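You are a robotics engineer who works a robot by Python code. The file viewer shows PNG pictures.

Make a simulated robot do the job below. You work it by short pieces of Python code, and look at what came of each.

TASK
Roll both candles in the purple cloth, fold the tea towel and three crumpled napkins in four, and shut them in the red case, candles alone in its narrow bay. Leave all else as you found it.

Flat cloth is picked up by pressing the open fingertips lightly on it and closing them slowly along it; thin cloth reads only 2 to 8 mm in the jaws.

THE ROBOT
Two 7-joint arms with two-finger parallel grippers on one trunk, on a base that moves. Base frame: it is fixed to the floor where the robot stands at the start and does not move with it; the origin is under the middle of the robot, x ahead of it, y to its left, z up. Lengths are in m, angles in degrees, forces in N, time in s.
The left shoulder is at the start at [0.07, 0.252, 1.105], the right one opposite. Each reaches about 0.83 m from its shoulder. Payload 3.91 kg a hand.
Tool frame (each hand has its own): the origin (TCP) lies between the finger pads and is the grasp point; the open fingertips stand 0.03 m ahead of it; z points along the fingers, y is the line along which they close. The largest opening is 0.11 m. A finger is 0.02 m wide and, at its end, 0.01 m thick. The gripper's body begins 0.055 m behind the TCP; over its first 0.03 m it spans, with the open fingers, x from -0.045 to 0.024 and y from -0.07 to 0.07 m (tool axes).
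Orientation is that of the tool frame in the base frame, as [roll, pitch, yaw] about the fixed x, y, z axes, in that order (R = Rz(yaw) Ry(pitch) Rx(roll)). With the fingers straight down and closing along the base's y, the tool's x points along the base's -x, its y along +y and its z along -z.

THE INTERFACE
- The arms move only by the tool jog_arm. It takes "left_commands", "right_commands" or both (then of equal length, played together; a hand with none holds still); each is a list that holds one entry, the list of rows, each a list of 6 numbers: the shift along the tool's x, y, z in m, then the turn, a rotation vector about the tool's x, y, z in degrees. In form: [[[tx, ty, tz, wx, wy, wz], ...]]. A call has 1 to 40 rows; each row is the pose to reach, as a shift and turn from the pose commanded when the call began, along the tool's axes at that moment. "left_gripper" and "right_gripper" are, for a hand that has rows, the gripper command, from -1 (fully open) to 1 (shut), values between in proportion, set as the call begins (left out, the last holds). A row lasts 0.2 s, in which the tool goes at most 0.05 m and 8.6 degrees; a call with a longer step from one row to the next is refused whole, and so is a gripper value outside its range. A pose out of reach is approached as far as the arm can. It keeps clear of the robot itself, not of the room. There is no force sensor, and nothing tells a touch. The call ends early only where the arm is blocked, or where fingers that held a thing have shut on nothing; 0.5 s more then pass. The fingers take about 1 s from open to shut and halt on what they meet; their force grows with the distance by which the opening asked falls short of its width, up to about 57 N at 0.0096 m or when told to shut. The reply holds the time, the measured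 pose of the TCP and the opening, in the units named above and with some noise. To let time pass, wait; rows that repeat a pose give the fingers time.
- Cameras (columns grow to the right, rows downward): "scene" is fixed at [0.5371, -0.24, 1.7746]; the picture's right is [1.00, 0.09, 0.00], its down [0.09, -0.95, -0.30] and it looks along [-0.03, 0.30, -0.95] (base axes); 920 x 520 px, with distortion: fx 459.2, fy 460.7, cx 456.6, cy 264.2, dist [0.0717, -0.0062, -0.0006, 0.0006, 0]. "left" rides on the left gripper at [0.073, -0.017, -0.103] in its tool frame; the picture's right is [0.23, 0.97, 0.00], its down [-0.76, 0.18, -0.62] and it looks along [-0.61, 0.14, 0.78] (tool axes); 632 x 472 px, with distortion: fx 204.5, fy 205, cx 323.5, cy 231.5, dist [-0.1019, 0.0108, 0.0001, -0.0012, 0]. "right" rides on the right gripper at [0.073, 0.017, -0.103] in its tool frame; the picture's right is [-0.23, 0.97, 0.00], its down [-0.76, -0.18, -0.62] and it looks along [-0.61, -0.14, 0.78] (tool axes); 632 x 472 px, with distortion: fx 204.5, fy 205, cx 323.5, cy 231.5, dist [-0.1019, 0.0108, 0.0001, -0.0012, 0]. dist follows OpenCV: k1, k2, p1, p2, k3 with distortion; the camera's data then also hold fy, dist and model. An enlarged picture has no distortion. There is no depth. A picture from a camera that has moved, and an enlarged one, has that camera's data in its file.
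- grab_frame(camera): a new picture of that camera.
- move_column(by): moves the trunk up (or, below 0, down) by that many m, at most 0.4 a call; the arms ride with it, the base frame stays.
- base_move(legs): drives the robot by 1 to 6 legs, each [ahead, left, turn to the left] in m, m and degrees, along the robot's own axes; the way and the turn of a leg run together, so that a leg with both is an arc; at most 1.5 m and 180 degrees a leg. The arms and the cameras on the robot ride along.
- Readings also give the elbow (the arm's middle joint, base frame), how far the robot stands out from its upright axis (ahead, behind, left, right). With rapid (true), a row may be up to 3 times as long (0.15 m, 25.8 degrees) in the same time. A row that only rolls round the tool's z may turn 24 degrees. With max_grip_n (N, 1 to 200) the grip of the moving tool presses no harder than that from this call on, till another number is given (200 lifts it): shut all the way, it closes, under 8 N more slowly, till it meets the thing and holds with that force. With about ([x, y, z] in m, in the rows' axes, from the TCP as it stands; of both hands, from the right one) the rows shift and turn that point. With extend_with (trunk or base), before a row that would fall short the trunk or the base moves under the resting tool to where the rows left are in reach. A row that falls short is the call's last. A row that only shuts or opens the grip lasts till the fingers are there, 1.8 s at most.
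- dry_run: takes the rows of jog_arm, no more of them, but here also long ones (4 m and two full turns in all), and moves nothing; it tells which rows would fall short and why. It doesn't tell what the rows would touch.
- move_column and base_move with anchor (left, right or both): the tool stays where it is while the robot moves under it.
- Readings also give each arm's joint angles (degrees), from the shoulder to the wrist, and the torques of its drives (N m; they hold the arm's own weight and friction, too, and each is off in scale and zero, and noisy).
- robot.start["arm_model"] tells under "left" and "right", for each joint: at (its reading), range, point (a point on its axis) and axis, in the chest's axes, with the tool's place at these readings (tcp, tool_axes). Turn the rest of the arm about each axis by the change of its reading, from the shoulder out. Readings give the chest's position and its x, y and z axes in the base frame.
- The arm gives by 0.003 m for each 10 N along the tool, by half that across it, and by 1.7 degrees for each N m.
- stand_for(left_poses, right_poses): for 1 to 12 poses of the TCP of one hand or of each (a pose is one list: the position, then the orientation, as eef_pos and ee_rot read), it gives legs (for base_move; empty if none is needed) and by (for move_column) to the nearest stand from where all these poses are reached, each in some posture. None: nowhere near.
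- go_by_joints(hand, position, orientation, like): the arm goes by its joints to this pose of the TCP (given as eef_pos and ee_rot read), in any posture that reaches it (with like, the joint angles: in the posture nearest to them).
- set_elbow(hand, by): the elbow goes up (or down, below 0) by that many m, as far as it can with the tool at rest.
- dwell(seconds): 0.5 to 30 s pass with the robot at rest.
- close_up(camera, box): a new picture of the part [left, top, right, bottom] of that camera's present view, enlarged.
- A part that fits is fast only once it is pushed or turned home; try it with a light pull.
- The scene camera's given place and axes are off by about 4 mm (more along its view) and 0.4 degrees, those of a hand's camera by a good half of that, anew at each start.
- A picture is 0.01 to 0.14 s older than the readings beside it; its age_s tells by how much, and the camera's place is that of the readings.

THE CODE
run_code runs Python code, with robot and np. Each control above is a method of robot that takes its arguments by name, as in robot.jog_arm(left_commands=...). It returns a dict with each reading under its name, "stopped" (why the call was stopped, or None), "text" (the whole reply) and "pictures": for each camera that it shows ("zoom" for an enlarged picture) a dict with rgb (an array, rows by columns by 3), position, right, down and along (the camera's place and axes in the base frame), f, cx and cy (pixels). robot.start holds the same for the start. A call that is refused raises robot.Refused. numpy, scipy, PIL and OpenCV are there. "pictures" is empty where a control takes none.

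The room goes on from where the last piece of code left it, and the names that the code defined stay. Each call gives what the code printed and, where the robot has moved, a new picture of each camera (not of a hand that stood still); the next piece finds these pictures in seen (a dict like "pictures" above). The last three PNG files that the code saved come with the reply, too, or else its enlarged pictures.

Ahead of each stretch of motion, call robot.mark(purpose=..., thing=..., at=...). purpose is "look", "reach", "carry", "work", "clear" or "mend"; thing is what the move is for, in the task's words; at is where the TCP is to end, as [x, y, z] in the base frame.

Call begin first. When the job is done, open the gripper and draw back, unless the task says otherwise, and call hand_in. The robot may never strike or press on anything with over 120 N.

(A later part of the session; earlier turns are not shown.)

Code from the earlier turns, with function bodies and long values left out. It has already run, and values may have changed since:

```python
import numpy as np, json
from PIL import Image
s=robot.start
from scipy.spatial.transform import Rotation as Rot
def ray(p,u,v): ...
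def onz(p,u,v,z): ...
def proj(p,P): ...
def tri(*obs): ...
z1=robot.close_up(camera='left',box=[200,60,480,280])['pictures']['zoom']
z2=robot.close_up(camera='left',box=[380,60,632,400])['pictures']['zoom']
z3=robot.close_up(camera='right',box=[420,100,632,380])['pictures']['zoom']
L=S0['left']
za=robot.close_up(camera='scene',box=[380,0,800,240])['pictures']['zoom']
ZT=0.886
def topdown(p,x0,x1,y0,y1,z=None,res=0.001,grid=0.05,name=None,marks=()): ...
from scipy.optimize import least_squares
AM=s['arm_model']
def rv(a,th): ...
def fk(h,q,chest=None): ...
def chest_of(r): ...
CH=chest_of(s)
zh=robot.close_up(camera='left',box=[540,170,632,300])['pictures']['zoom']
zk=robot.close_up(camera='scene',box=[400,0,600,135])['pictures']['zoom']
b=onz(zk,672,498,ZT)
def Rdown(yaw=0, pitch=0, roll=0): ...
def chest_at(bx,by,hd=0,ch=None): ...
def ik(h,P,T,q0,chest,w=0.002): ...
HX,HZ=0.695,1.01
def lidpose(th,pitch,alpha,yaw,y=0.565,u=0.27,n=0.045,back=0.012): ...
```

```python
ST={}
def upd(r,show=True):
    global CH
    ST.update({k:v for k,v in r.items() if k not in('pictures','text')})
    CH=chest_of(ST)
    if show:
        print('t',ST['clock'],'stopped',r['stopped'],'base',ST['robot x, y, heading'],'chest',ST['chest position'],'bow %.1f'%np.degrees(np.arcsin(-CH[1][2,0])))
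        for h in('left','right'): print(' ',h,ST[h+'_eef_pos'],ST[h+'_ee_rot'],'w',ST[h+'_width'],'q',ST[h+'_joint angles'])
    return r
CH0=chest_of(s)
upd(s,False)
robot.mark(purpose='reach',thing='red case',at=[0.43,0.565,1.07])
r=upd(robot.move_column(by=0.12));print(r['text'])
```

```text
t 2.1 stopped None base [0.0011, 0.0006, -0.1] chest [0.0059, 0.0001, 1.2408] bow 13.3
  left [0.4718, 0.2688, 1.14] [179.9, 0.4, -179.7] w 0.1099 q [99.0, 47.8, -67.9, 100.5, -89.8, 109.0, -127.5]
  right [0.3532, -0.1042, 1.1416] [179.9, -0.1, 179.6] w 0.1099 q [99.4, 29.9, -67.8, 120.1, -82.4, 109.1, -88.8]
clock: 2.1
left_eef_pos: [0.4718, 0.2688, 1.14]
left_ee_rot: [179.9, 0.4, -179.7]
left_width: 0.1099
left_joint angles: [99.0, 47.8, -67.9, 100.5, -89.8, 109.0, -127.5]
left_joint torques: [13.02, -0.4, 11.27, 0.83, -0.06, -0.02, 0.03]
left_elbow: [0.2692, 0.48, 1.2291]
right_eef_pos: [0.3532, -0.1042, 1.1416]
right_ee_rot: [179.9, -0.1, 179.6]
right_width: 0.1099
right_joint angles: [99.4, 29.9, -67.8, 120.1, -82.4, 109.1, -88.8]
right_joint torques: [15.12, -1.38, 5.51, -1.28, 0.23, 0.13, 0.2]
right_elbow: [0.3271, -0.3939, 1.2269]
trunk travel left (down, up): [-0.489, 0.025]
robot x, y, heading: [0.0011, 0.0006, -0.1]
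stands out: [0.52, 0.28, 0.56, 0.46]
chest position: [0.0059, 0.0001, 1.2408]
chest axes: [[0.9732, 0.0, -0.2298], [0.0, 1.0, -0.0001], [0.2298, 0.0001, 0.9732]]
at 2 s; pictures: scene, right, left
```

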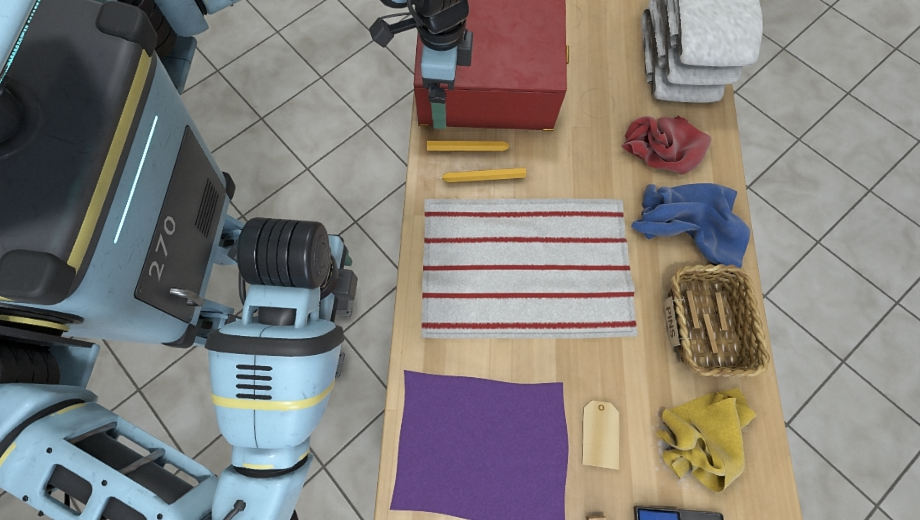

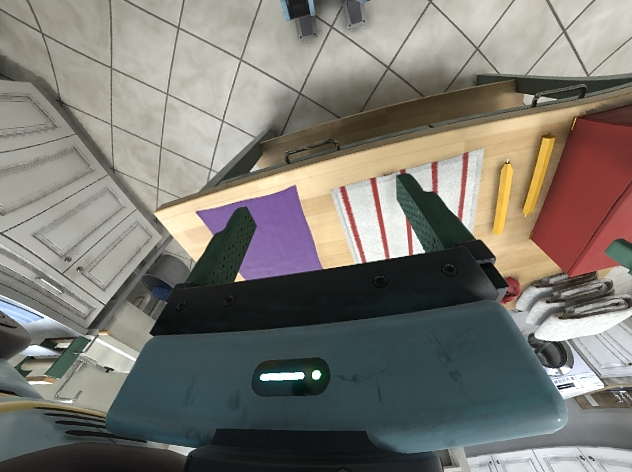

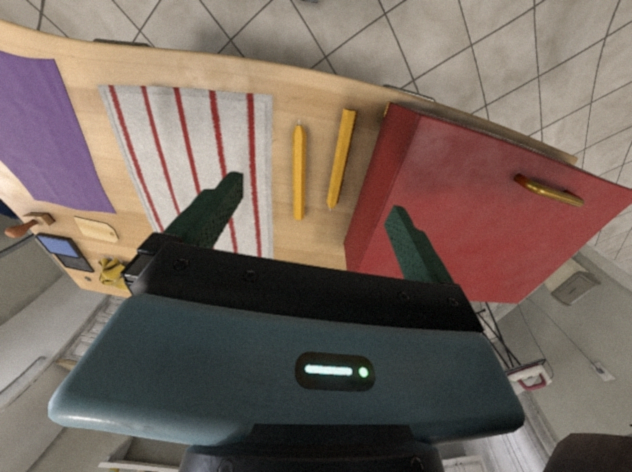

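```python
CH1=chest_of(ST)
L1=seen['left'];R1=seen['right']
zh2=robot.close_up(camera='left',box=[490,140,620,237])['pictures']['zoom']
zh3=robot.close_up(camera='left',box=[370,80,632,320])['pictures']['zoom']
topdown(L1,0.33,0.8,0.25,0.9,z=1.02,name='m.png')
Image.fromarray(zh2['rgb']).save('a.png');Image.fromarray(zh3['rgb']).save('b.png')
```

```text
at 2 s; pictures: m.png, a.png, b.png
```

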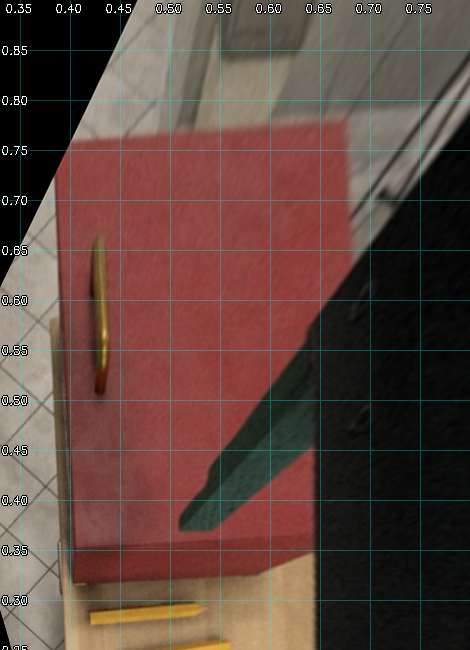

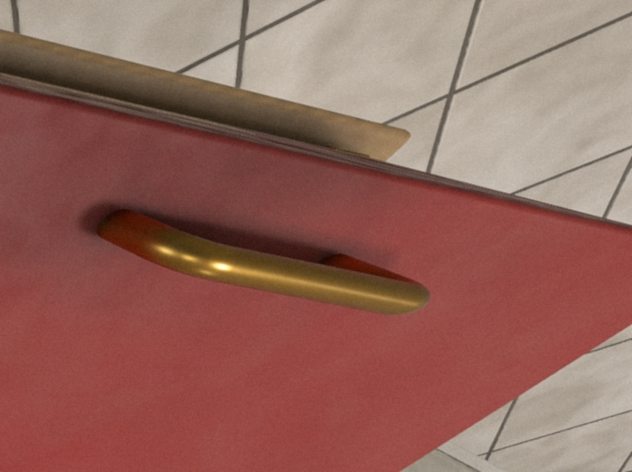

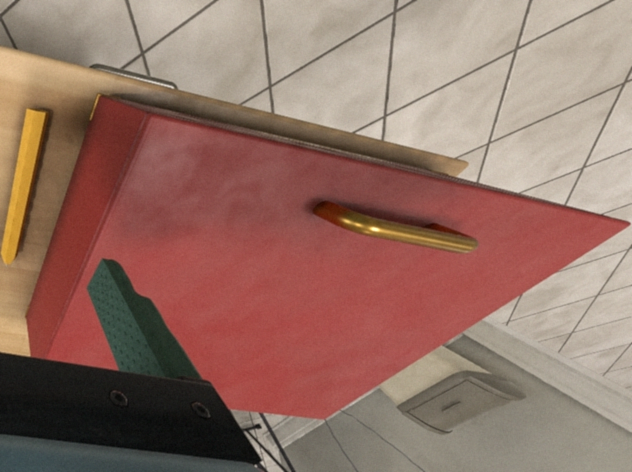

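```python
print('foot',tri((zh,435,228),(zh2,113,222)))
print('corner',tri((z2,480,391),(zh3,326,418)), tri((z2,380,140),(zh3,148,115)))
f1=onz(zh2,113,222,1.02);f2=onz(zh2,335,264,1.02);print(f1,f2)
print('lid corners',[onz(zh3,*uv,1.02) for uv in((152,115),(630,222),(326,418))])
for z in(1.04,1.045,1.05,1.055,1.06):print(z,onz(zh2,215,262,z),onz(zh2,400,297,z))
def iks(h,poses,chest,q0=None,show=False):
    q=np.array(ST[h+'_joint angles'] if q0 is None else q0,float);out=[]
    for P,T in poses:
        q,e,a,pts=ik(h,P,T,q,chest)
        out.append((e,a))
        if show: print('   ',P.round(3),'e %.3f a %.0f'%(e,a),q.round(),'elbow',pts[3].round(2))
    return np.max(out,0),q
for bx,by in((0.2,0.1),(0.2,0.2),(0.25,0.1),(0.25,0.2)):
  for alpha in(0,30,45):
    for yaw in(90,):
        poses=[lidpose(th,pi,alpha,yaw,y=0.555) for th,pi in((0,10),(15,10),(30,10),(45,10),(60,10),(80,10),(90,10),(100,5))]
        print(bx,by,alpha,iks('left',poses,chest_at(bx,by,ch=CH1)))
```

```text
foot (array([0.4299, 0.5226, 1.0095]), [0.001, 0.001])
corner (array([0.6836, 0.8082, 1.0094]), [0.0016, 0.0016]) (array([0.4049, 0.3589, 1.0035]), [0.0015, 0.0015])
[0.4294 0.5102 1.02  ] [0.423  0.6102 1.02  ]
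lid corners [array([0.4052, 0.3538, 1.02  ]), array([0.3831, 0.7556, 1.02  ]), array([0.672 , 0.7822, 1.02  ])]
1.04 [0.4302 0.5353 1.04  ] [0.4253 0.616  1.04  ]
1.045 [0.4294 0.5282 1.045 ] [0.4246 0.607  1.045 ]
1.05 [0.4286 0.5212 1.05  ] [0.424  0.5979 1.05  ]
1.055 [0.4278 0.5141 1.055 ] [0.4233 0.5889 1.055 ]
1.06 [0.427  0.5071 1.06  ] [0.4226 0.5798 1.06  ]
0.2 0.1 0 (array([0.0022, 0.6123]), array([126.4917,  37.0522, -89.9339,  37.743 , -89.8354, 108.2438, -89.2803]))
0.2 0.1 30 (array([0.0373, 9.9052]), array([-44.6592, 145.    ,  64.8444,  56.6215, -96.2597, 103.0622, -76.9535]))
0.2 0.1 45 (array([ 0.0424, 11.1836]), array([ -51.1182,  145.    ,   73.9667,   62.5188, -116.4101,  111.082 ,  -74.2536]))
0.2 0.2 0 (array([ 0.0376, 10.1579]), array([123.0365,  34.9617, -81.9653,  52.7522, -90.2005, 110.4256, -71.3941]))
0.2 0.2 30 (array([ 0.0509, 13.8308]), array([ 137.1673,   26.2055, -118.1002,   60.4383,  -87.9374,  104.5718,  -65.7123]))
0.2 0.2 45 (array([ 0.0433, 11.7403]), array([ 139.6532,   20.0034, -129.5488,   63.1194,  -90.5398,  104.3479,  -62.4903]))
0.25 0.1 0 (array([0.0171, 4.6381]), array([ 136.1099,   48.9637, -104.5784,   60.9468,  -77.4429,  104.6068,  -78.7337]))
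0.25 0.1 30 (array([ 0.059 , 15.9175]), array([-25.5383, 145.    ,  36.0345,  74.3331, -76.9546,  91.6583, -70.0963]))
0.25 0.1 45 (array([ 0.0672, 17.975 ]), array([-30.3589, 145.    ,  42.5102,  79.2456, -93.2746, 100.0136, -63.2064]))
0.25 0.2 0 (array([ 0.0594, 15.7362]), array([124.9348,  44.633 , -83.5997,  71.2786, -84.1942, 110.8665, -61.6204]))
0.25 0.2 30 (array([ 0.0777, 20.8719]), array([ 144.623 ,   32.7655, -122.248 ,   77.5076,  -83.4935,  104.3602,  -57.2968]))
0.25 0.2 45 (array([ 0.0685, 18.2936]), array([ 146.7809,   25.724 , -131.4965,   79.8418,  -87.4212,  105.3977,  -54.0779]))
at 2 s; pictures: none, as the robot has not moved
```

```python
from scipy.interpolate import PchipInterpolator
from scipy.spatial.transform import Slerp
CMD={}
def meas(h): return np.array(ST[h+'_eef_pos']),Rot.from_euler('xyz',ST[h+'_ee_rot'],degrees=True).as_matrix()
def sync(hs=('left','right')):
    for h in hs: CMD[h]=meas(h)
sync()
def ang(A,B): return np.degrees(np.linalg.norm(Rot.from_matrix(A.T@B).as_rotvec()))
def plan(W,v=0.04,w=7.5,start=None,lin=False):
    # W: {hand:[(P,T),...]} equal lengths; v: m/row, scalar or per segment
    hs=list(W);n=len(W[hs[0]])
    pts={h:[(start or CMD)[h]]+[(np.array(p,float),t) for p,t in W[h]] for h in hs}
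    vs=np.broadcast_to(np.array(v,float),(n,));ws=np.broadcast_to(np.array(w,float),(n,))
    d=[max(1e-3,max(max(np.linalg.norm(pts[h][i+1][0]-pts[h][i][0]),ang(pts[h][i][1],pts[h][i+1][1])*0.002) for h in hs)) for i in range(n)]
    kn=np.r_[0,np.cumsum(d)];u=np.unique(np.r_[np.linspace(0,kn[-1],600),kn])
    F={};G={}
    for h in hs:
        A=np.array([p for p,t in pts[h]])
        F[h]=(lambda A:(lambda x:np.stack([np.interp(x,kn,A[:,k]) for k in range(3)],-1)))(A) if lin or n==1 else PchipInterpolator(kn,A)
        G[h]=Slerp(kn,Rot.from_matrix([t for p,t in pts[h]]))
    seg=np.clip(np.searchsorted(kn,(u[1:]+u[:-1])/2)-1,0,n-1);c=np.full(len(u)-1,1e-9)
    for h in hs:
        p=F[h](u);g=G[h](u)
        c=np.maximum(c,np.maximum(np.linalg.norm(np.diff(p,axis=0),axis=1)/vs[seg],np.degrees((g[:-1].inv()*g[1:]).magnitude())/ws[seg]))
    t=np.r_[0,np.cumsum(c)]
    N=max(1,int(np.ceil(t[-1]+(0.5 if t[-1]>2 else -1e-6))))
    tt=np.arange(1,N+1)*(t[-1]/(N-0.5) if t[-1]>2 else t[-1]/N);tt[-1]=t[-1];tt=np.minimum(tt,t[-1])
    uu=np.clip(np.interp(tt,t,u),0,kn[-1])
    return {h:list(zip(F[h](uu),G[h](uu).as_matrix())) for h in hs}
def torows(h,poses):
    P0,T0=CMD[h]
    return [[float(x) for x in np.r_[T0.T@(P-P0),np.degrees(Rot.from_matrix(T0.T@T).as_rotvec())]] for P,T in poses]
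def gval(w): return float(np.clip(1-2*w/0.11,-1,1))
def play(PL,grip=None,show=True,**kw):
    hs=list(PL);N=len(PL[hs[0]]);i=0
    while i<N:
        j=min(N,i+40);a={h+'_commands':[torows(h,PL[h][i:j])] for h in hs}
        if grip and i==0:
            for h,wd in grip.items(): a[h+'_gripper']=gval(wd)
        r=robot.jog_arm(**a,**kw);upd(r,False)
        for h in hs: CMD[h]=PL[h][j-1]
        i=j
        if r['stopped'] or 'short' in r['text'] or 'reach' in r['text']:
            print('!!',r['stopped'],[l for l in r['text'].split('\n') if not l.startswith(('left_','right_','chest','clock','trunk','robot x','stands'))]);break
    if show:
        for h in hs:
            P,T=meas(h);print(h,'at',P,'err',(P-CMD[h][0]).round(4),'%.1f deg'%ang(T,CMD[h][1]),'w',ST[h+'_width'],'q',np.round(ST[h+'_joint angles']),'rows',N)
    return r
def go(left=None,right=None,v=0.04,w=7.5,grip=None,lin=False,**kw):
    W={h:x for h,x in(('left',left),('right',right)) if x is not None}
    return play(plan(W,v,w,lin=lin),grip,**kw)
def dry(left=None,right=None,v=0.04,w=7.5):
    W={h:x for h,x in(('left',left),('right',right)) if x is not None}
    PL=plan(W,v,w);N=len(list(PL.values())[0]);idx=np.unique(np.linspace(0,N-1,min(N,40)).round().astype(int))
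    t=robot.dry_run(**{h+'_commands':[torows(h,[PL[h][i] for i in idx])] for h in PL})['text'];print('dry',N,'rows:',t);return t.startswith('every row is in reach')
def grip(n=1,force=None,**gw):
    kw={} if force is None else {'max_grip_n':force}
    return play({h:[CMD[h]]*n for h in gw},gw,**kw)
def base_to(x,y,hd=0,**kw):
    bx,by,bh=ST['robot x, y, heading'];d=rv([0,0,1],-np.radians(bh))@np.array([x-bx,y-by,0])
    r=upd(robot.base_move(legs=[[float(d[0]),float(d[1]),float(hd-bh)]],**kw));sync();return r
CA=2.8;ZC=rv([0,0,1],np.radians(CA));HG=np.array([0.696,0.588,1.003])
def lidp(th,pitch,back=0.010,alpha=0,u=0.268,n=0.037,dy=0):
    t=np.radians(th)
    bar=HG+ZC@np.array([-u*np.cos(t)+n*np.sin(t),dy,u*np.sin(t)+n*np.cos(t)])
    T=ZC@Rdown(90,pitch,alpha)
    return bar-T[:,2]*back,T
print(lidp(0,0,0)[0])
for bx,by in((0.2,0.1),(0.22,0.12),(0.22,0.08)):
    print(bx,by)
    iks('left',[lidp(th,pi) for th,pi in((0,25),(15,30),(30,30),(45,30),(60,28),(75,20),(90,12),(100,5),(105,2))],chest_at(bx,by,ch=CH1),show=True)
```

```text
[0.4283 0.5749 1.04  ]
0.2 0.1
    [0.424 0.575 1.049] e 0.009 a 2 [110. 128. -97. 142. -99.  69. -72.] elbow [0.05 0.63 1.21]
    [0.442 0.576 1.117] e 0.006 a 2 [114. 125. -84. 142. -91.  76. -70.] elbow [0.06 0.64 1.21]
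    [0.478 0.577 1.178] e 0.000 a 0 [115. 114. -74. 137. -87.  85. -64.] elbow [0.12 0.67 1.22]
    [0.528 0.58  1.227] e 0.000 a 0 [117. 101. -70. 127. -86.  92. -61.] elbow [0.19 0.68 1.24]
    [0.589 0.583 1.262] e 0.000 a 0 [118.  87. -69. 113. -89.  98. -62.] elbow [0.27 0.68 1.26]
    [0.659 0.586 1.281] e 0.000 a 0 [120.  71. -72.  92. -91. 106. -67.] elbow [0.35 0.66 1.28]
    [0.731 0.59  1.281] e 0.000 a 0 [122.  55. -76.  65. -95. 109. -78.] elbow [0.43 0.61 1.31]
    [0.778 0.592 1.27 ] e 0.000 a 0 [123.  39. -80.  35. -99. 110. -92.] elbow [0.48 0.54 1.33]
    [0.801 0.593 1.262] e 0.006 a 2 [ 124.   27.  -83.   11. -102.  107. -104.] elbow [0.52 0.48 1.35]
0.22 0.12
    [0.424 0.575 1.049] e 0.023 a 6 [110. 130. -96. 142. -94.  69. -76.] elbow [0.06 0.65 1.21]
    [0.442 0.576 1.117] e 0.020 a 5 [113. 127. -82. 142. -85.  77. -73.] elbow [0.07 0.66 1.21]
    [0.478 0.577 1.178] e 0.000 a 0 [115. 117. -71. 142. -85.  85. -61.] elbow [0.12 0.68 1.22]
    [0.528 0.58  1.227] e 0.000 a 0 [116. 103. -66. 132. -84.  93. -58.] elbow [0.2  0.7  1.24]
    [0.589 0.583 1.262] e 0.000 a 0 [117.  88. -66. 118. -87.  99. -58.] elbow [0.28 0.7  1.26]
    [0.659 0.586 1.281] e 0.000 a 0 [118.  73. -68.  98. -90. 107. -62.] elbow [0.36 0.68 1.28]
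    [0.731 0.59  1.281] e 0.000 a 0 [120.  58. -73.  74. -94. 111. -71.] elbow [0.44 0.64 1.3 ]
    [0.778 0.592 1.27 ] e 0.000 a 0 [121.  45. -77.  51. -98. 113. -82.] elbow [0.49 0.59 1.32]
    [0.801 0.593 1.262] e 0.000 a 0 [ 122.   37.  -79.   34. -100.  112.  -91.] elbow [0.51 0.55 1.33]
0.22 0.08
    [0.424 0.575 1.049] e 0.004 a 1 [112. 134. -97. 142. -98.  70. -79.] elbow [0.04 0.59 1.2 ]
    [0.442 0.576 1.117] e 0.001 a 0 [115. 131. -85. 142. -90.  76. -76.] elbow [0.05 0.6  1.2 ]
    [0.478 0.577 1.178] e 0.000 a 0 [116. 119. -74. 136. -85.  85. -70.] elbow [0.11 0.64 1.21]
    [0.528 0.58  1.227] e 0.000 a 0 [117. 105. -69. 126. -85.  92. -66.] elbow [0.18 0.66 1.23]
    [0.589 0.583 1.262] e 0.000 a 0 [118.  91. -67. 113. -87.  99. -66.] elbow [0.26 0.67 1.25]
    [0.659 0.586 1.281] e 0.000 a 0 [119.  75. -70.  93. -91. 107. -70.] elbow [0.35 0.65 1.28]
    [0.731 0.59  1.281] e 0.000 a 0 [121.  59. -74.  68. -96. 111. -79.] elbow [0.43 0.6  1.3 ]
    [0.778 0.592 1.27 ] e 0.000 a 0 [ 122.   44.  -78.   42. -100.  112.  -91.] elbow [0.49 0.54 1.33]
    [0.801 0.593 1.262] e 0.001 a 0 [ 124.   29.  -82.   12. -104.  109. -106.] elbow [0.53 0.47 1.35]
at 2 s; pictures: none, as the robot has not moved
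```

```python
robot.mark(purpose='reach',thing='red case',at=[0.428,0.575,1.05])
r=base_to(0.22,0.08)
P,T=lidp(0,5)
W=[(P+[0.06,-0.03,0.075],T@rv([0,0,1],np.radians(15))),(P+[0,0,0.045],T)]
if r['stopped'] is None and dry(left=W):
    go(left=W,grip={'left':0.06},w=8)
```

```text
t 4.2 stopped None base [0.2167, 0.0803, 0.2] chest [0.225, 0.0807, 1.241] bow 13.3
  left [0.6898, 0.3509, 1.1415] [179.9, 0.5, -179.5] w 0.1099 q [99.2, 47.8, -67.9, 100.6, -89.7, 109.0, -127.4]
  right [0.5724, -0.0225, 1.1426] [179.9, 0.0, 179.8] w 0.1099 q [99.6, 29.9, -67.8, 120.1, -82.4, 109.1, -88.7]
dry 13 rows: every row is in reach
left at [0.4267 0.5744 1.0949] err [-0.0007 -0.0005 -0.0001] 0.4 deg w 0.0594 q [100. 118. -77. 136. -84.  90. -69.] rows 13
at 7 s; pictures: scene, right, left
```

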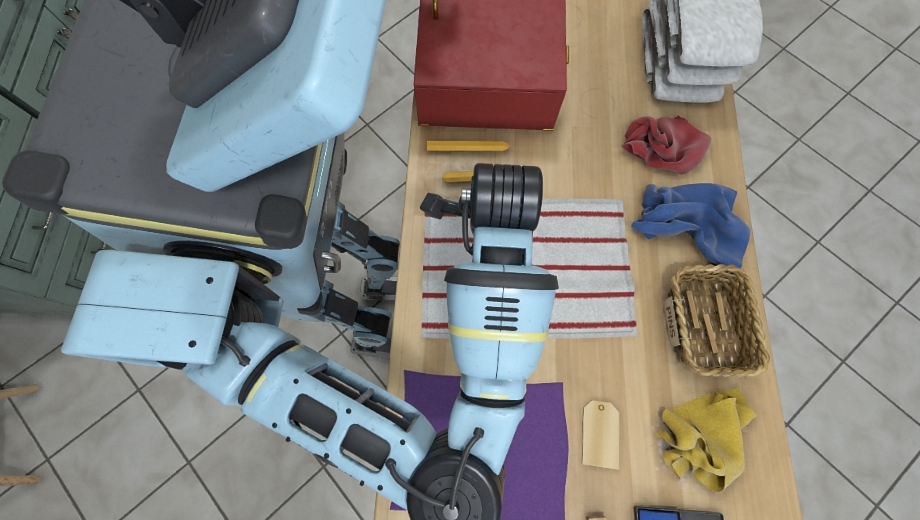

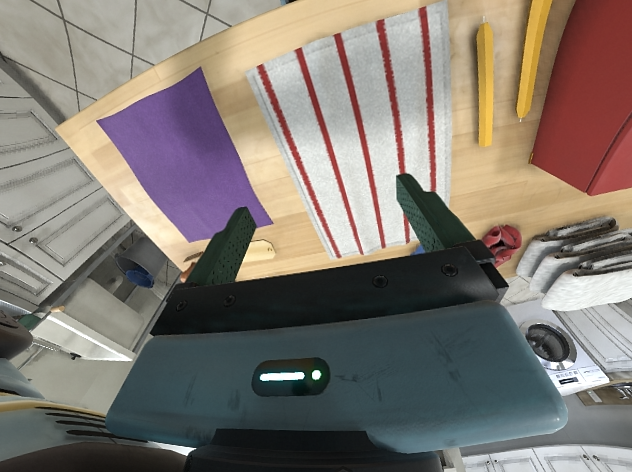

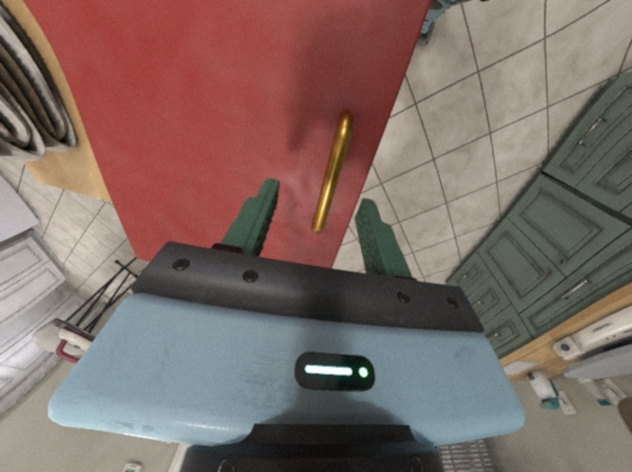

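```python
L2=seen['left']
zq=robot.close_up(camera='left',box=[240,90,440,250])['pictures']['zoom']
print(proj(zq,[lidp(0,0,0,dy=d)[0] for d in(-0.04,0,0.04)]))
print(proj(zq,[[0.4299,0.5226,1.0095],[0.424,0.628,1.0095]]))
for z in(1.035,1.04,1.045):print(z,onz(L2,331,184,z),onz(L2,318,226,z))
```

```text
[[310.1991 161.3101]
 [273.3847 296.9305]
 [245.7552 398.7145]]
[[327.586   94.0072]
 [251.4677 382.2668]]
1.035 [0.4255 0.5744 1.035 ] [0.4243 0.6211 1.035 ]
1.04 [0.4259 0.5721 1.04  ] [0.4247 0.6174 1.04  ]
1.045 [0.4263 0.5699 1.045 ] [0.4252 0.6137 1.045 ]
at 7 s; pictures: 036_zoom.png
```

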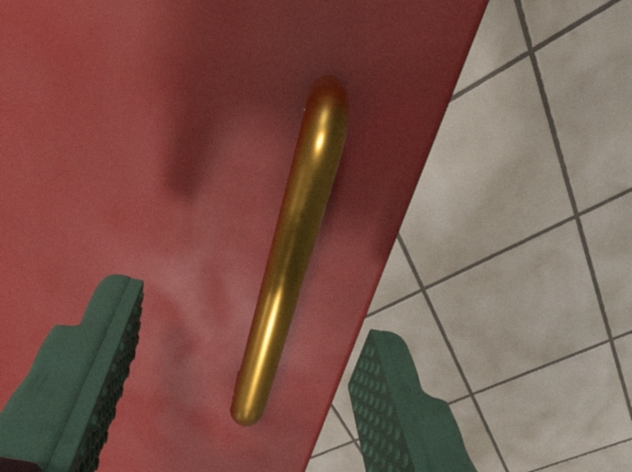

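```python
HG=np.array([0.694,0.588,1.003])
go(left=[lidp(0,5)],v=0.025,grip={'left':0.04})
grip(left=0,force=25)
print(ST['left_joint torques'])
if ST['left_width']>0.005:
    robot.mark(purpose='work',thing='red case',at=list(lidp(30,18)[0]))
    go(left=[lidp(th,pi) for th,pi in((5,7),(10,10),(15,12),(22,15),(30,18))],v=[0.012,0.02,0.03,0.03,0.03])
    print(ST['left_joint torques'])
```

```text
left at [0.4245 0.5742 1.0498] err [-0.0009 -0.0007 -0.0002] 0.3 deg w 0.0405 q [ 98. 119. -87. 137. -91.  83. -69.] rows 2
left at [0.4234 0.5741 1.0493] err [-0.002  -0.0008 -0.0007] 0.2 deg w 0.0116 q [ 98. 119. -86. 137. -91.  83. -69.] rows 1
[0.17, -0.44, 10.25, -0.14, -0.36, -0.53, -0.04]
left at [0.4751 0.5773 1.1786] err [-0.0025 -0.0001  0.    ] 0.4 deg w 0.0116 q [104. 112. -65. 130. -80.  94. -68.] rows 7
[1.07, -2.91, 10.09, -1.78, -0.6, -0.75, 0.21]
at 12 s; pictures: scene, left
```

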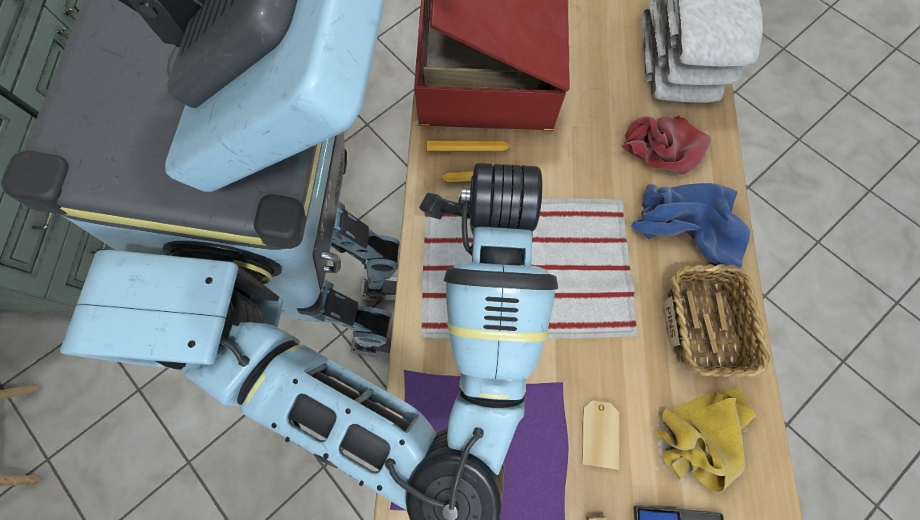

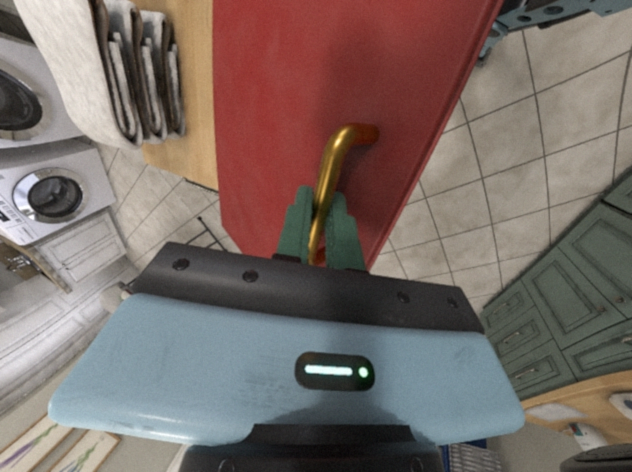

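```python
W=[lidp(th,pi) for th,pi in((40,19),(50,19),(60,18),(70,14),(80,9),(90,4),(98,1))]
iks('left',W,CH,show=True)
robot.mark(purpose='work',thing='red case',at=list(W[-1][0]))
if dry(left=W,v=0.03):
    go(left=W,v=[0.03]*5+[0.02,0.012])
    print(ST['left_joint torques'])
```

```text
[0.509 0.579 1.213] e 0.000 a 0 [105. 103. -61. 124. -80.  99. -66.] elbow [0.19 0.66 1.25]
    [0.547 0.581 1.242] e 0.000 a 0 [107.  94. -58. 116. -82. 105. -65.] elbow [0.24 0.67 1.25]
    [0.589 0.583 1.263] e 0.000 a 0 [109.  84. -58. 106. -86. 110. -65.] elbow [0.3  0.66 1.26]
    [0.635 0.585 1.277] e 0.000 a 0 [119.  75. -69.  93. -89. 113. -69.] elbow [0.35 0.65 1.28]
    [0.682 0.587 1.283] e 0.000 a 0 [127.  65. -81.  78. -89. 113. -74.] elbow [0.39 0.62 1.31]
    [0.73  0.59  1.281] e 0.000 a 0 [128.  54. -87.  58. -90. 113. -82.] elbow [0.44 0.58 1.33]
    [0.768 0.592 1.273] e 0.000 a 0 [127.  42. -90.  37. -92. 112. -93.] elbow [0.49 0.53 1.34]
dry 12 rows: every row is in reach
left at [0.7649 0.5931 1.2754] err [-0.0028  0.0015  0.0022] 0.3 deg w 0.0116 q [126.  43. -88.  38. -94. 113. -93.] rows 15
[13.18, -7.88, 6.25, 1.41, 0.08, -0.64, 0.17]
at 16 s; pictures: scene, left
```

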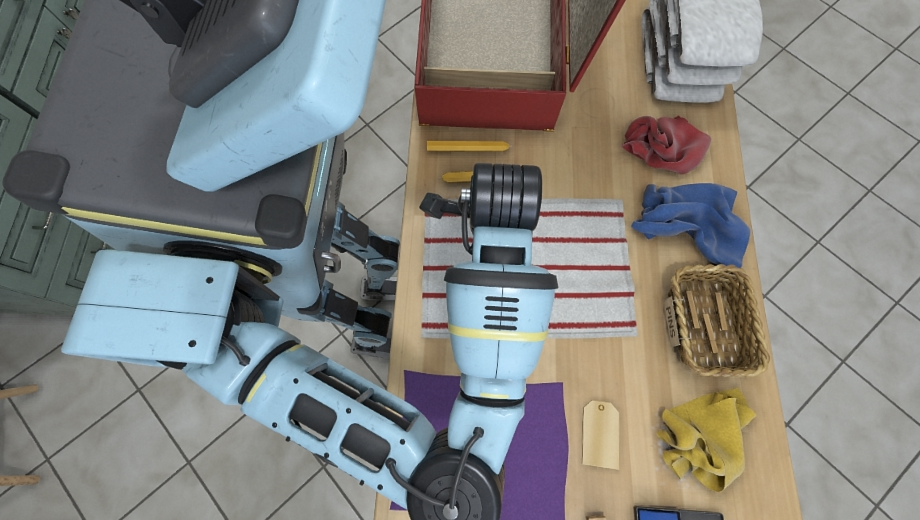

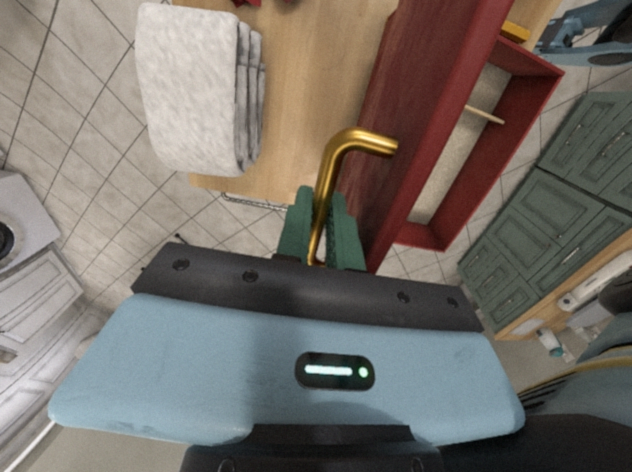

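```python
robot.mark(purpose='clear',thing='red case',at=[0.765,0.59,1.32])
grip(left=0.026)
zq=robot.close_up(camera='left',box=[240,90,440,270])['pictures']['zoom']
zk2=robot.close_up(camera='scene',box=[400,0,660,146])['pictures']['zoom']
```

```text
left at [0.7666 0.592  1.274 ] err [-0.0011  0.0004  0.0008] 0.2 deg w 0.0257 q [126.  43. -88.  38. -94. 113. -92.] rows 1
at 16 s; pictures: scene, left, 045_zoom.png, 046_zoom.png
```

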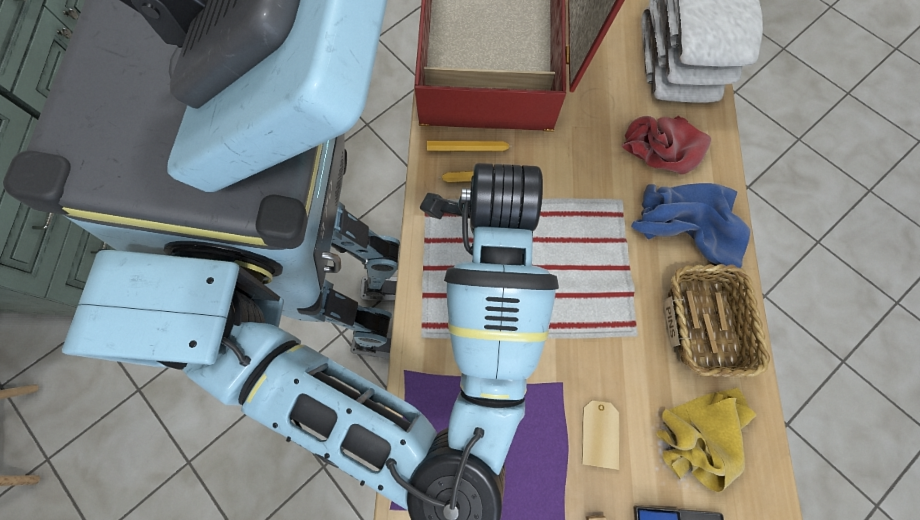

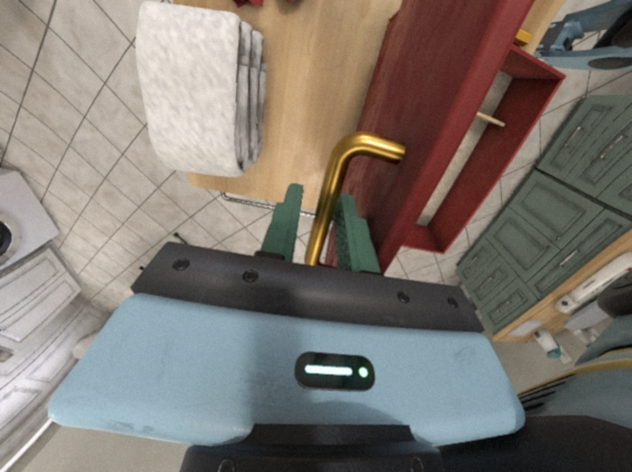

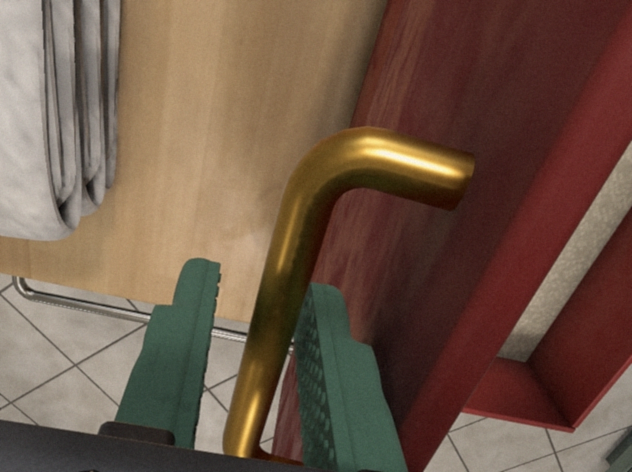

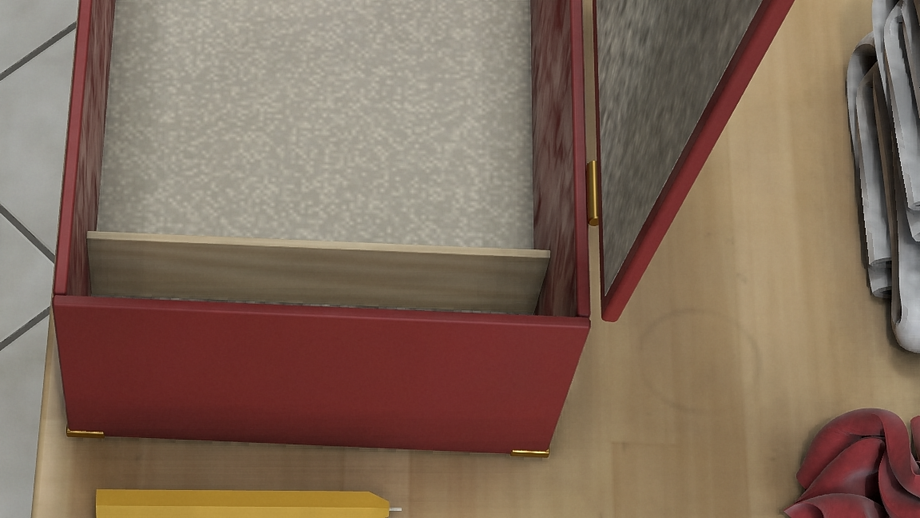

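```python
print('rim',[onz(zk2,*uv,1.005) for uv in((53,303),(67,295),(578,316),(590,326))])
print('base',onz(zk2,67,435,ZT),onz(zk2,549,457,ZT))
for z in(0.94,0.95,0.96,0.97,0.98):print(z,'divider',onz(zk2,88,235,z),onz(zk2,550,254,z))
for z in(0.89,0.9):print(z,'floor',onz(zk2,98,230,z),onz(zk2,533,249,z),onz(zk2,300,299,z))
L3=seen['left']
print(tri((zk2,88,235),(L3,503,123)))
zcand=robot.close_up(camera='scene',box=[410,120,550,200])['pictures']['zoom']
zr2=robot.close_up(camera='right',box=[420,0,620,160])['pictures']['zoom']
```

```text
rim [array([0.4   , 0.3573, 1.005 ]), array([0.4072, 0.3632, 1.005 ]), array([0.6906, 0.3749, 1.005 ]), array([0.6973, 0.3689, 1.005 ])]
base [0.399 0.353 0.886] [0.6986 0.3642 0.886 ]
0.94 divider [0.404  0.4588 0.94  ] [0.6856 0.4702 0.94  ]
0.95 divider [0.4056 0.4504 0.95  ] [0.6838 0.4617 0.95  ]
0.96 divider [0.4072 0.4421 0.96  ] [0.6821 0.4532 0.96  ]
0.97 divider [0.4088 0.4337 0.97  ] [0.6803 0.4446 0.97  ]
0.98 divider [0.4104 0.4253 0.98  ] [0.6785 0.4361 0.98  ]
0.89 floor [0.402  0.5052 0.89  ] [0.6835 0.5156 0.89  ] [0.5364 0.4637 0.89  ]
0.9 floor [0.4036 0.4967 0.9   ] [0.6818 0.5071 0.9   ] [0.5364 0.4558 0.9   ]
(array([0.4037, 0.4702, 0.923 ]), [0.0031, 0.0031])
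at 16 s; pictures: 048_zoom.png, 049_zoom.png
```

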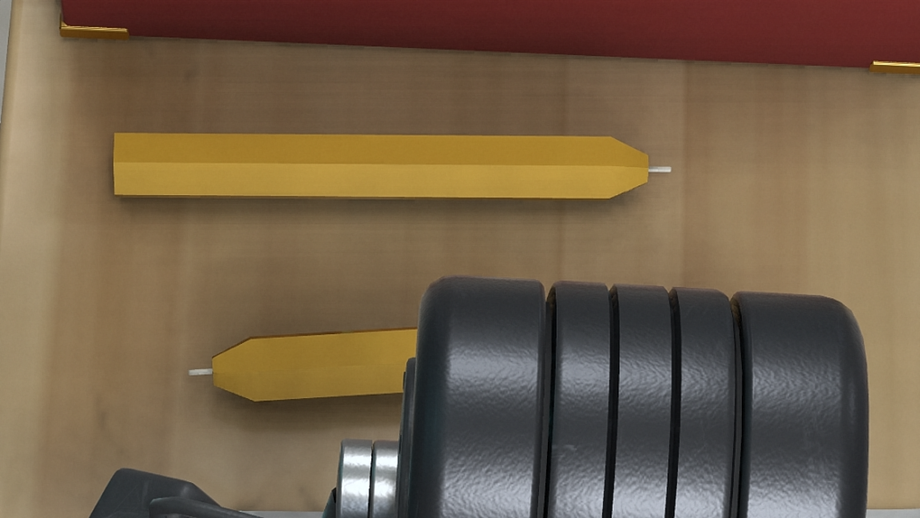

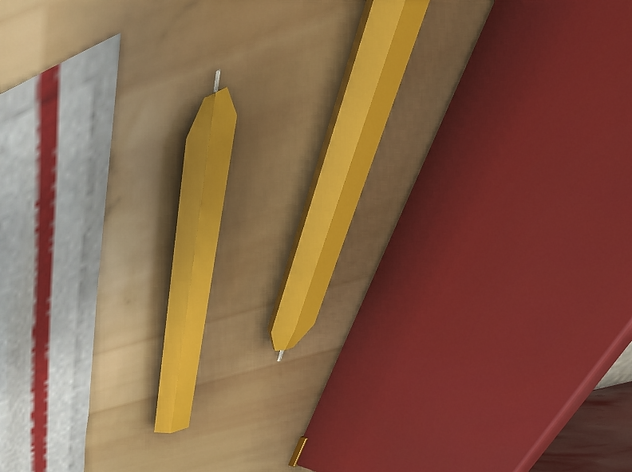

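```python
zcz=ZT+0.0105
c2a=onz(zcand,114,165,zcz);c2b=onz(zcand,648,169,zcz);print('candle2',c2a,c2b,np.linalg.norm(c2b-c2a))
c1a=onz(za,146,379,zcz);c1b=onz(za,331,368,zcz);print('candle1',c1a,c1b,np.linalg.norm(c1b-c1a))
print('right cam: c1',onz(zr2,216,92,zcz),onz(zr2,172,430,zcz),' c2 tip',onz(zr2,282,349,zcz),onz(zr2,398,0,zcz),'case',onz(zr2,493,0,ZT),onz(zr2,299,466,ZT))
print('wick tri',tri((zr2,218,70),(z1,208,198),(z3,451,156)),tri((zr2,279,361),(z1,292,411),(z3,460,255)))
print('towel corner',tri((zr2,120,33),(z1,130,122),(z3,398,139)))
print('left cam c2',onz(z1,349,168,zcz),onz(z1,294,404,zcz),'c1',onz(z1,208,213,zcz))
# housing in tool frame from left camera
Pm,Tm=np.array(s['left_eef_pos']),Rot.from_euler('xyz',s['left_ee_rot'],degrees=True).as_matrix()
for uv in((50,412),(135,293),(523,420),(485,332),(168,242),(133,287),(462,287),(483,330)):
    o,d=ray(L,*uv);o=Tm.T@(o-Pm);d=Tm.T@d;print(uv,[(o+d*(x-o[0])/d[0]).round(3) for x in(0.015,0.024)])
zs=robot.close_up(camera='scene',box=[540,440,760,520])['pictures']['zoom']
Image.fromarray(L1['rgb'][180:300,0:160]).resize((960,720),Image.LANCZOS).save('a.png')
Image.fromarray(zs['rgb']).save('b.png')
```

```text
candle2 [0.424  0.2976 0.8965] [0.601  0.3121 0.8965] 0.17761893227818024
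candle1 [0.4642 0.2238 0.8965] [0.6411 0.2516 0.8965] 0.17910860840272724
right cam: c1 [0.4715 0.2265 0.8965] [0.6489 0.2537 0.8965]  c2 tip [0.6089 0.3124 0.8965] [0.4601 0.3022 0.8965] case [0.4699 0.3577 0.886 ] [0.709  0.3734 0.886 ]
wick tri (array([0.4635, 0.2272, 0.8929]), [0.0002, 0.0013, 0.0015]) (array([0.6183, 0.3168, 0.8935]), [0.0008, 0.0041, 0.0047])
towel corner (array([0.4382, 0.1806, 0.883 ]), [0.0012, 0.0016, 0.0021])
left cam c2 [0.4289 0.2994 0.8965] [0.6023 0.3165 0.8965] c1 [0.4693 0.2292 0.8965]
(50, 412) [array([ 0.015, -0.059, -0.1  ]), array([ 0.024, -0.053, -0.101])]
(135, 293) [array([ 0.015, -0.06 , -0.072]), array([ 0.024, -0.053, -0.077])]
(523, 420) [array([ 0.015,  0.056, -0.1  ]), array([ 0.024,  0.045, -0.1  ])]
(485, 332) [array([ 0.015,  0.059, -0.071]), array([ 0.024,  0.047, -0.076])]
(168, 242) [array([ 0.015, -0.062, -0.05 ]), array([ 0.024, -0.055, -0.058])]
(133, 287) [array([ 0.015, -0.062, -0.07 ]), array([ 0.024, -0.055, -0.075])]
(462, 287) [array([ 0.015,  0.06 , -0.05 ]), array([ 0.024,  0.048, -0.058])]
(483, 330) [array([ 0.015,  0.059, -0.07 ]), array([ 0.024,  0.047, -0.075])]
at 16 s; pictures: a.png, b.png
```

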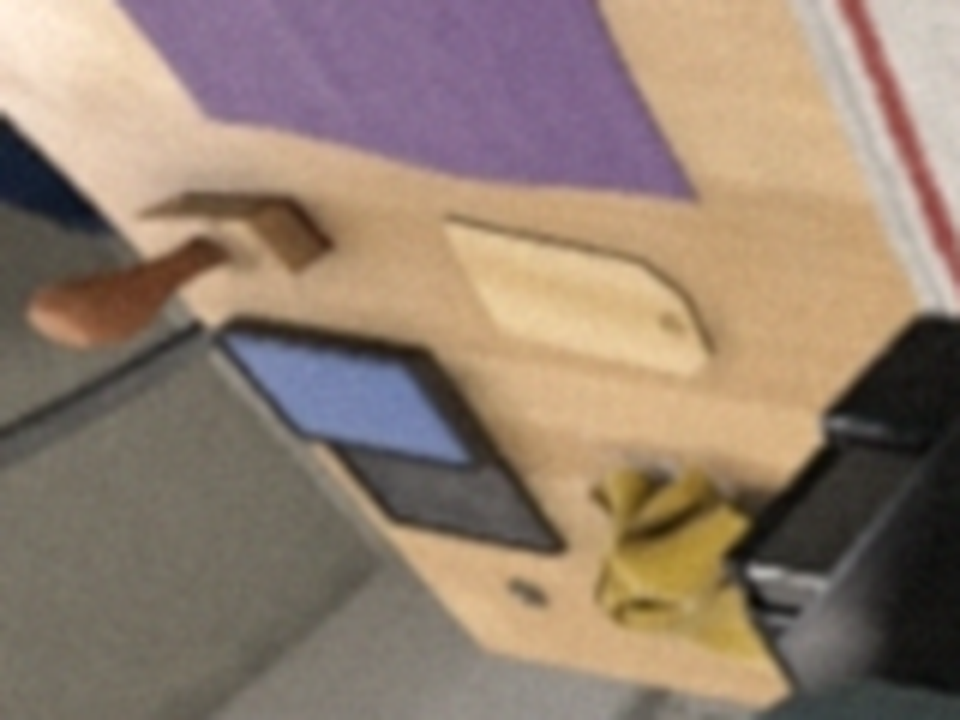

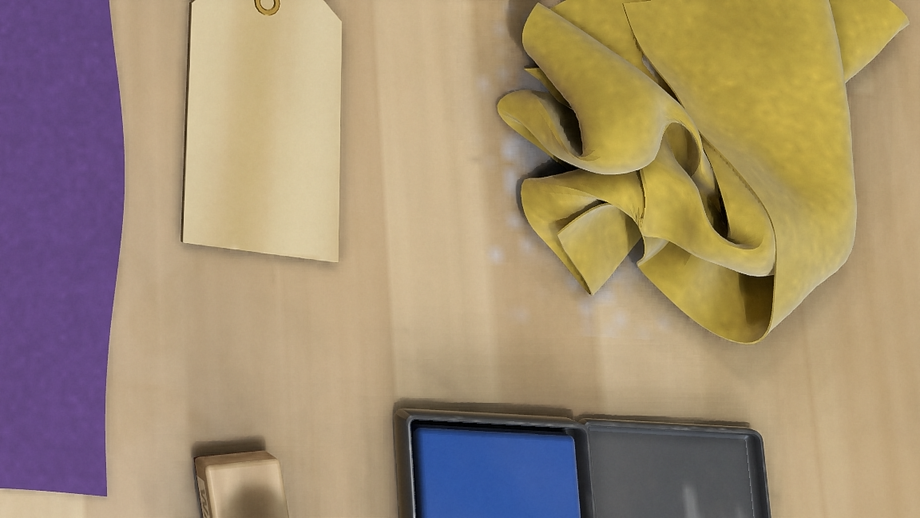

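```python
ZT=0.884
print('stamp',onz(L1,42,219,ZT+0.01),[onz(L1,12,232,z) for z in(0.95,0.97,0.99)])
C1=np.array([0.558,0.2395]);A1=8.8
C2=np.array([0.516,0.306]);A2=4.9
Tr=Rdown(A1)
WL=[([0.764,0.592,1.305],ZC@Rdown(90,5)),([0.735,0.585,1.352],ZC@Rdown(92,22)),([0.64,0.55,1.335],Rdown(105,25)),([0.56,0.50,1.22],Rdown(135,12,8))]
WR=[([0.57,0.0,1.13],Rdown(1)),([0.567,0.07,1.10],Rdown(3)),([0.56,0.2,1.03],Rdown(7)),([*C1,0.965],Tr)]
robot.mark(purpose='reach',thing='candles',at=[*C1,0.92])
if dry(left=WL,right=WR):
    go(left=WL,right=WR,v=[0.02,0.035,0.045,0.045],grip={'right':0.05},max_grip_n=12)
```

```text
stamp [ 0.7992 -0.3973  0.894 ] [array([ 0.7999, -0.4109,  0.95  ]), array([ 0.7724, -0.3655,  0.97  ]), array([ 0.7449, -0.3202,  0.99  ])]
dry 12 rows: every row is in reach
left at [0.5587 0.5001 1.2195] err [-0.0013  0.0001 -0.0005] 0.2 deg w 0.0257 q [126.  82. -81. 124. -84. 111.  -3.] rows 13
right at [0.5578 0.2395 0.965 ] err [-0.0002  0.     -0.    ] 0.2 deg w 0.068 q [ 94. -13. -95.  82. -99.  86. -94.] rows 13
at 20 s; pictures: scene, right, left
```

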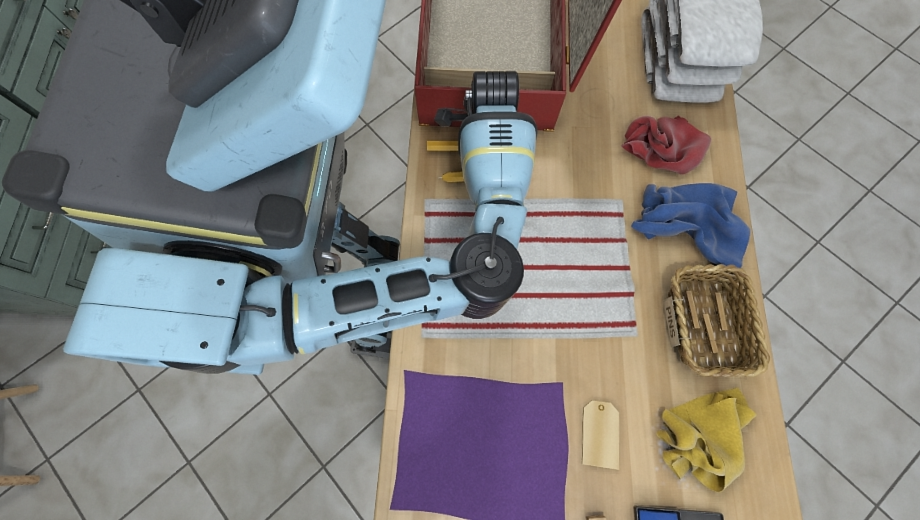

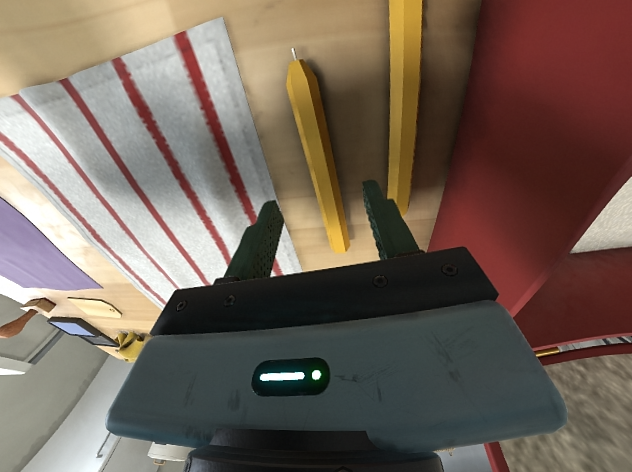

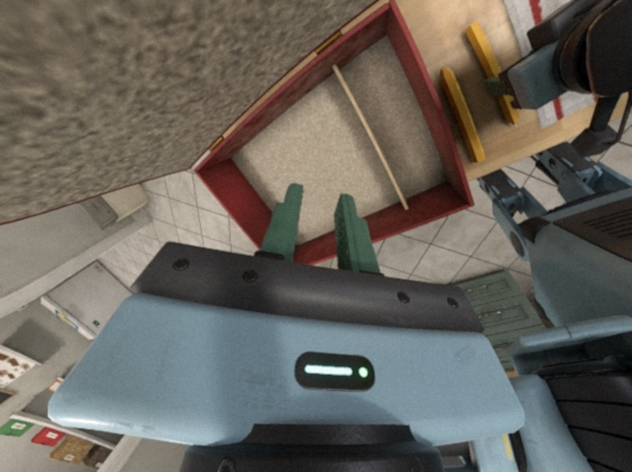

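```python
L4=seen['left'];R4=seen['right']
zr4=robot.close_up(camera='right',box=[200,0,480,270])['pictures']['zoom']
zl4=robot.close_up(camera='left',box=[180,0,540,270])['pictures']['zoom']
print(tri((R4,293,47),(zr2,218,70),(z3,451,156)),tri((R4,223,17),(zr2,120,33),(z3,398,139)))
print(onz(R4,296,62,0.8945),onz(R4,340,251,0.8945))
```

```text
(array([0.4637, 0.2261, 0.8942]), [0.0004, 0.0003, 0.0007]) (array([0.4385, 0.1793, 0.8845]), [0.0007, 0.001, 0.0012])
[0.4723 0.2273 0.8945] [0.6517 0.2524 0.8945]
at 20 s; pictures: 054_zoom.png, 055_zoom.png
```

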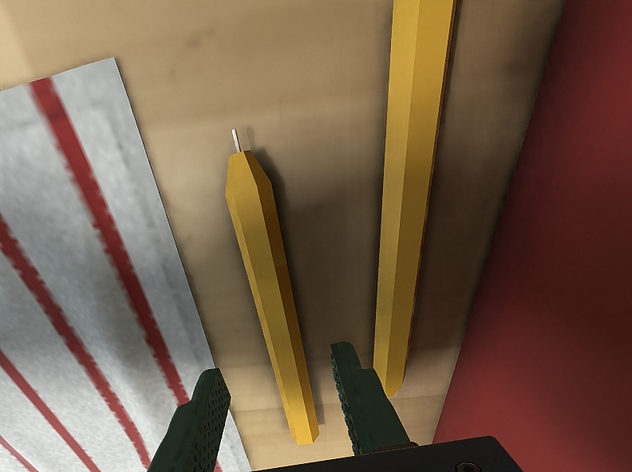

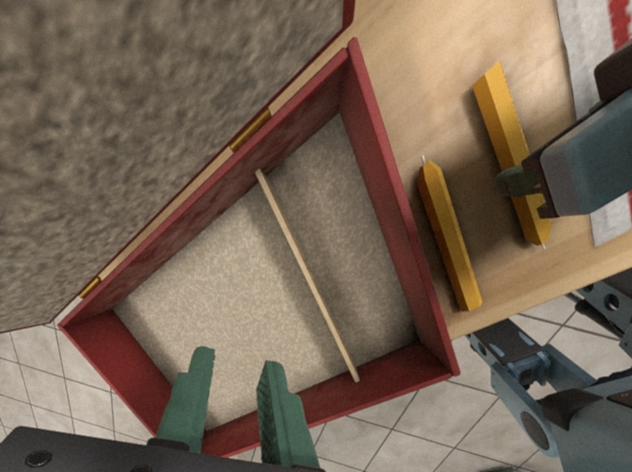

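```python
C1=np.array([0.563,0.240]);Tr=Rdown(8.2)
go(right=[([*C1,0.918],Tr)],v=0.025)
grip(right=0,force=12)
if ST['right_width']>0.015:
    Tl=rv([0,0,1],np.radians(A2))@Rdown(180,0,15)
    tip2=np.array([0.518,0.3065,0.893]);P2=tip2-0.03*Tl[:,2]
    WL=[([0.555,0.48,1.205],Rdown(142,10,9)),([0.53,0.33,1.11],Rdown(172,3,13)),(P2-0.06*Tl[:,2],Tl)]
    WR=[([0.563,0.225,0.97],Rdown(5)),([0.55,0.03,1.01],Rdown(-40)),([0.545,-0.05,1.01],Rdown(-75,0,8))]
    robot.mark(purpose='carry',thing='candles',at=[0.545,-0.05,1.01])
    if dry(left=WL,right=WR): go(left=WL,right=WR,grip={'left':0.042},v=[0.03,0.045,0.04])
```

```text
right at [0.5631 0.24   0.9178] err [ 0.0001  0.     -0.0002] 0.3 deg w 0.05 q [  89.  -14.  -99.   78. -102.   82.  -95.] rows 2
right at [0.5628 0.2399 0.9178] err [-0.0002 -0.0001 -0.0002] 0.3 deg w 0.0221 q [  89.  -14.  -99.   78. -102.   82.  -95.] rows 1
dry 13 rows: every row is in reach
left at [0.5197 0.2832 0.9803] err [-0.0003 -0.0001  0.0004] 0.1 deg w 0.0416 q [ 103.   42. -105.  134.  -99.   94.   98.] rows 14
right at [ 0.544  -0.0506  1.0109] err [-0.001  -0.0006  0.0009] 0.3 deg w 0.0219 q [ 92.  44. -85. 132. -98.  86. -18.] rows 14
at 27 s; pictures: scene, right, left
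```

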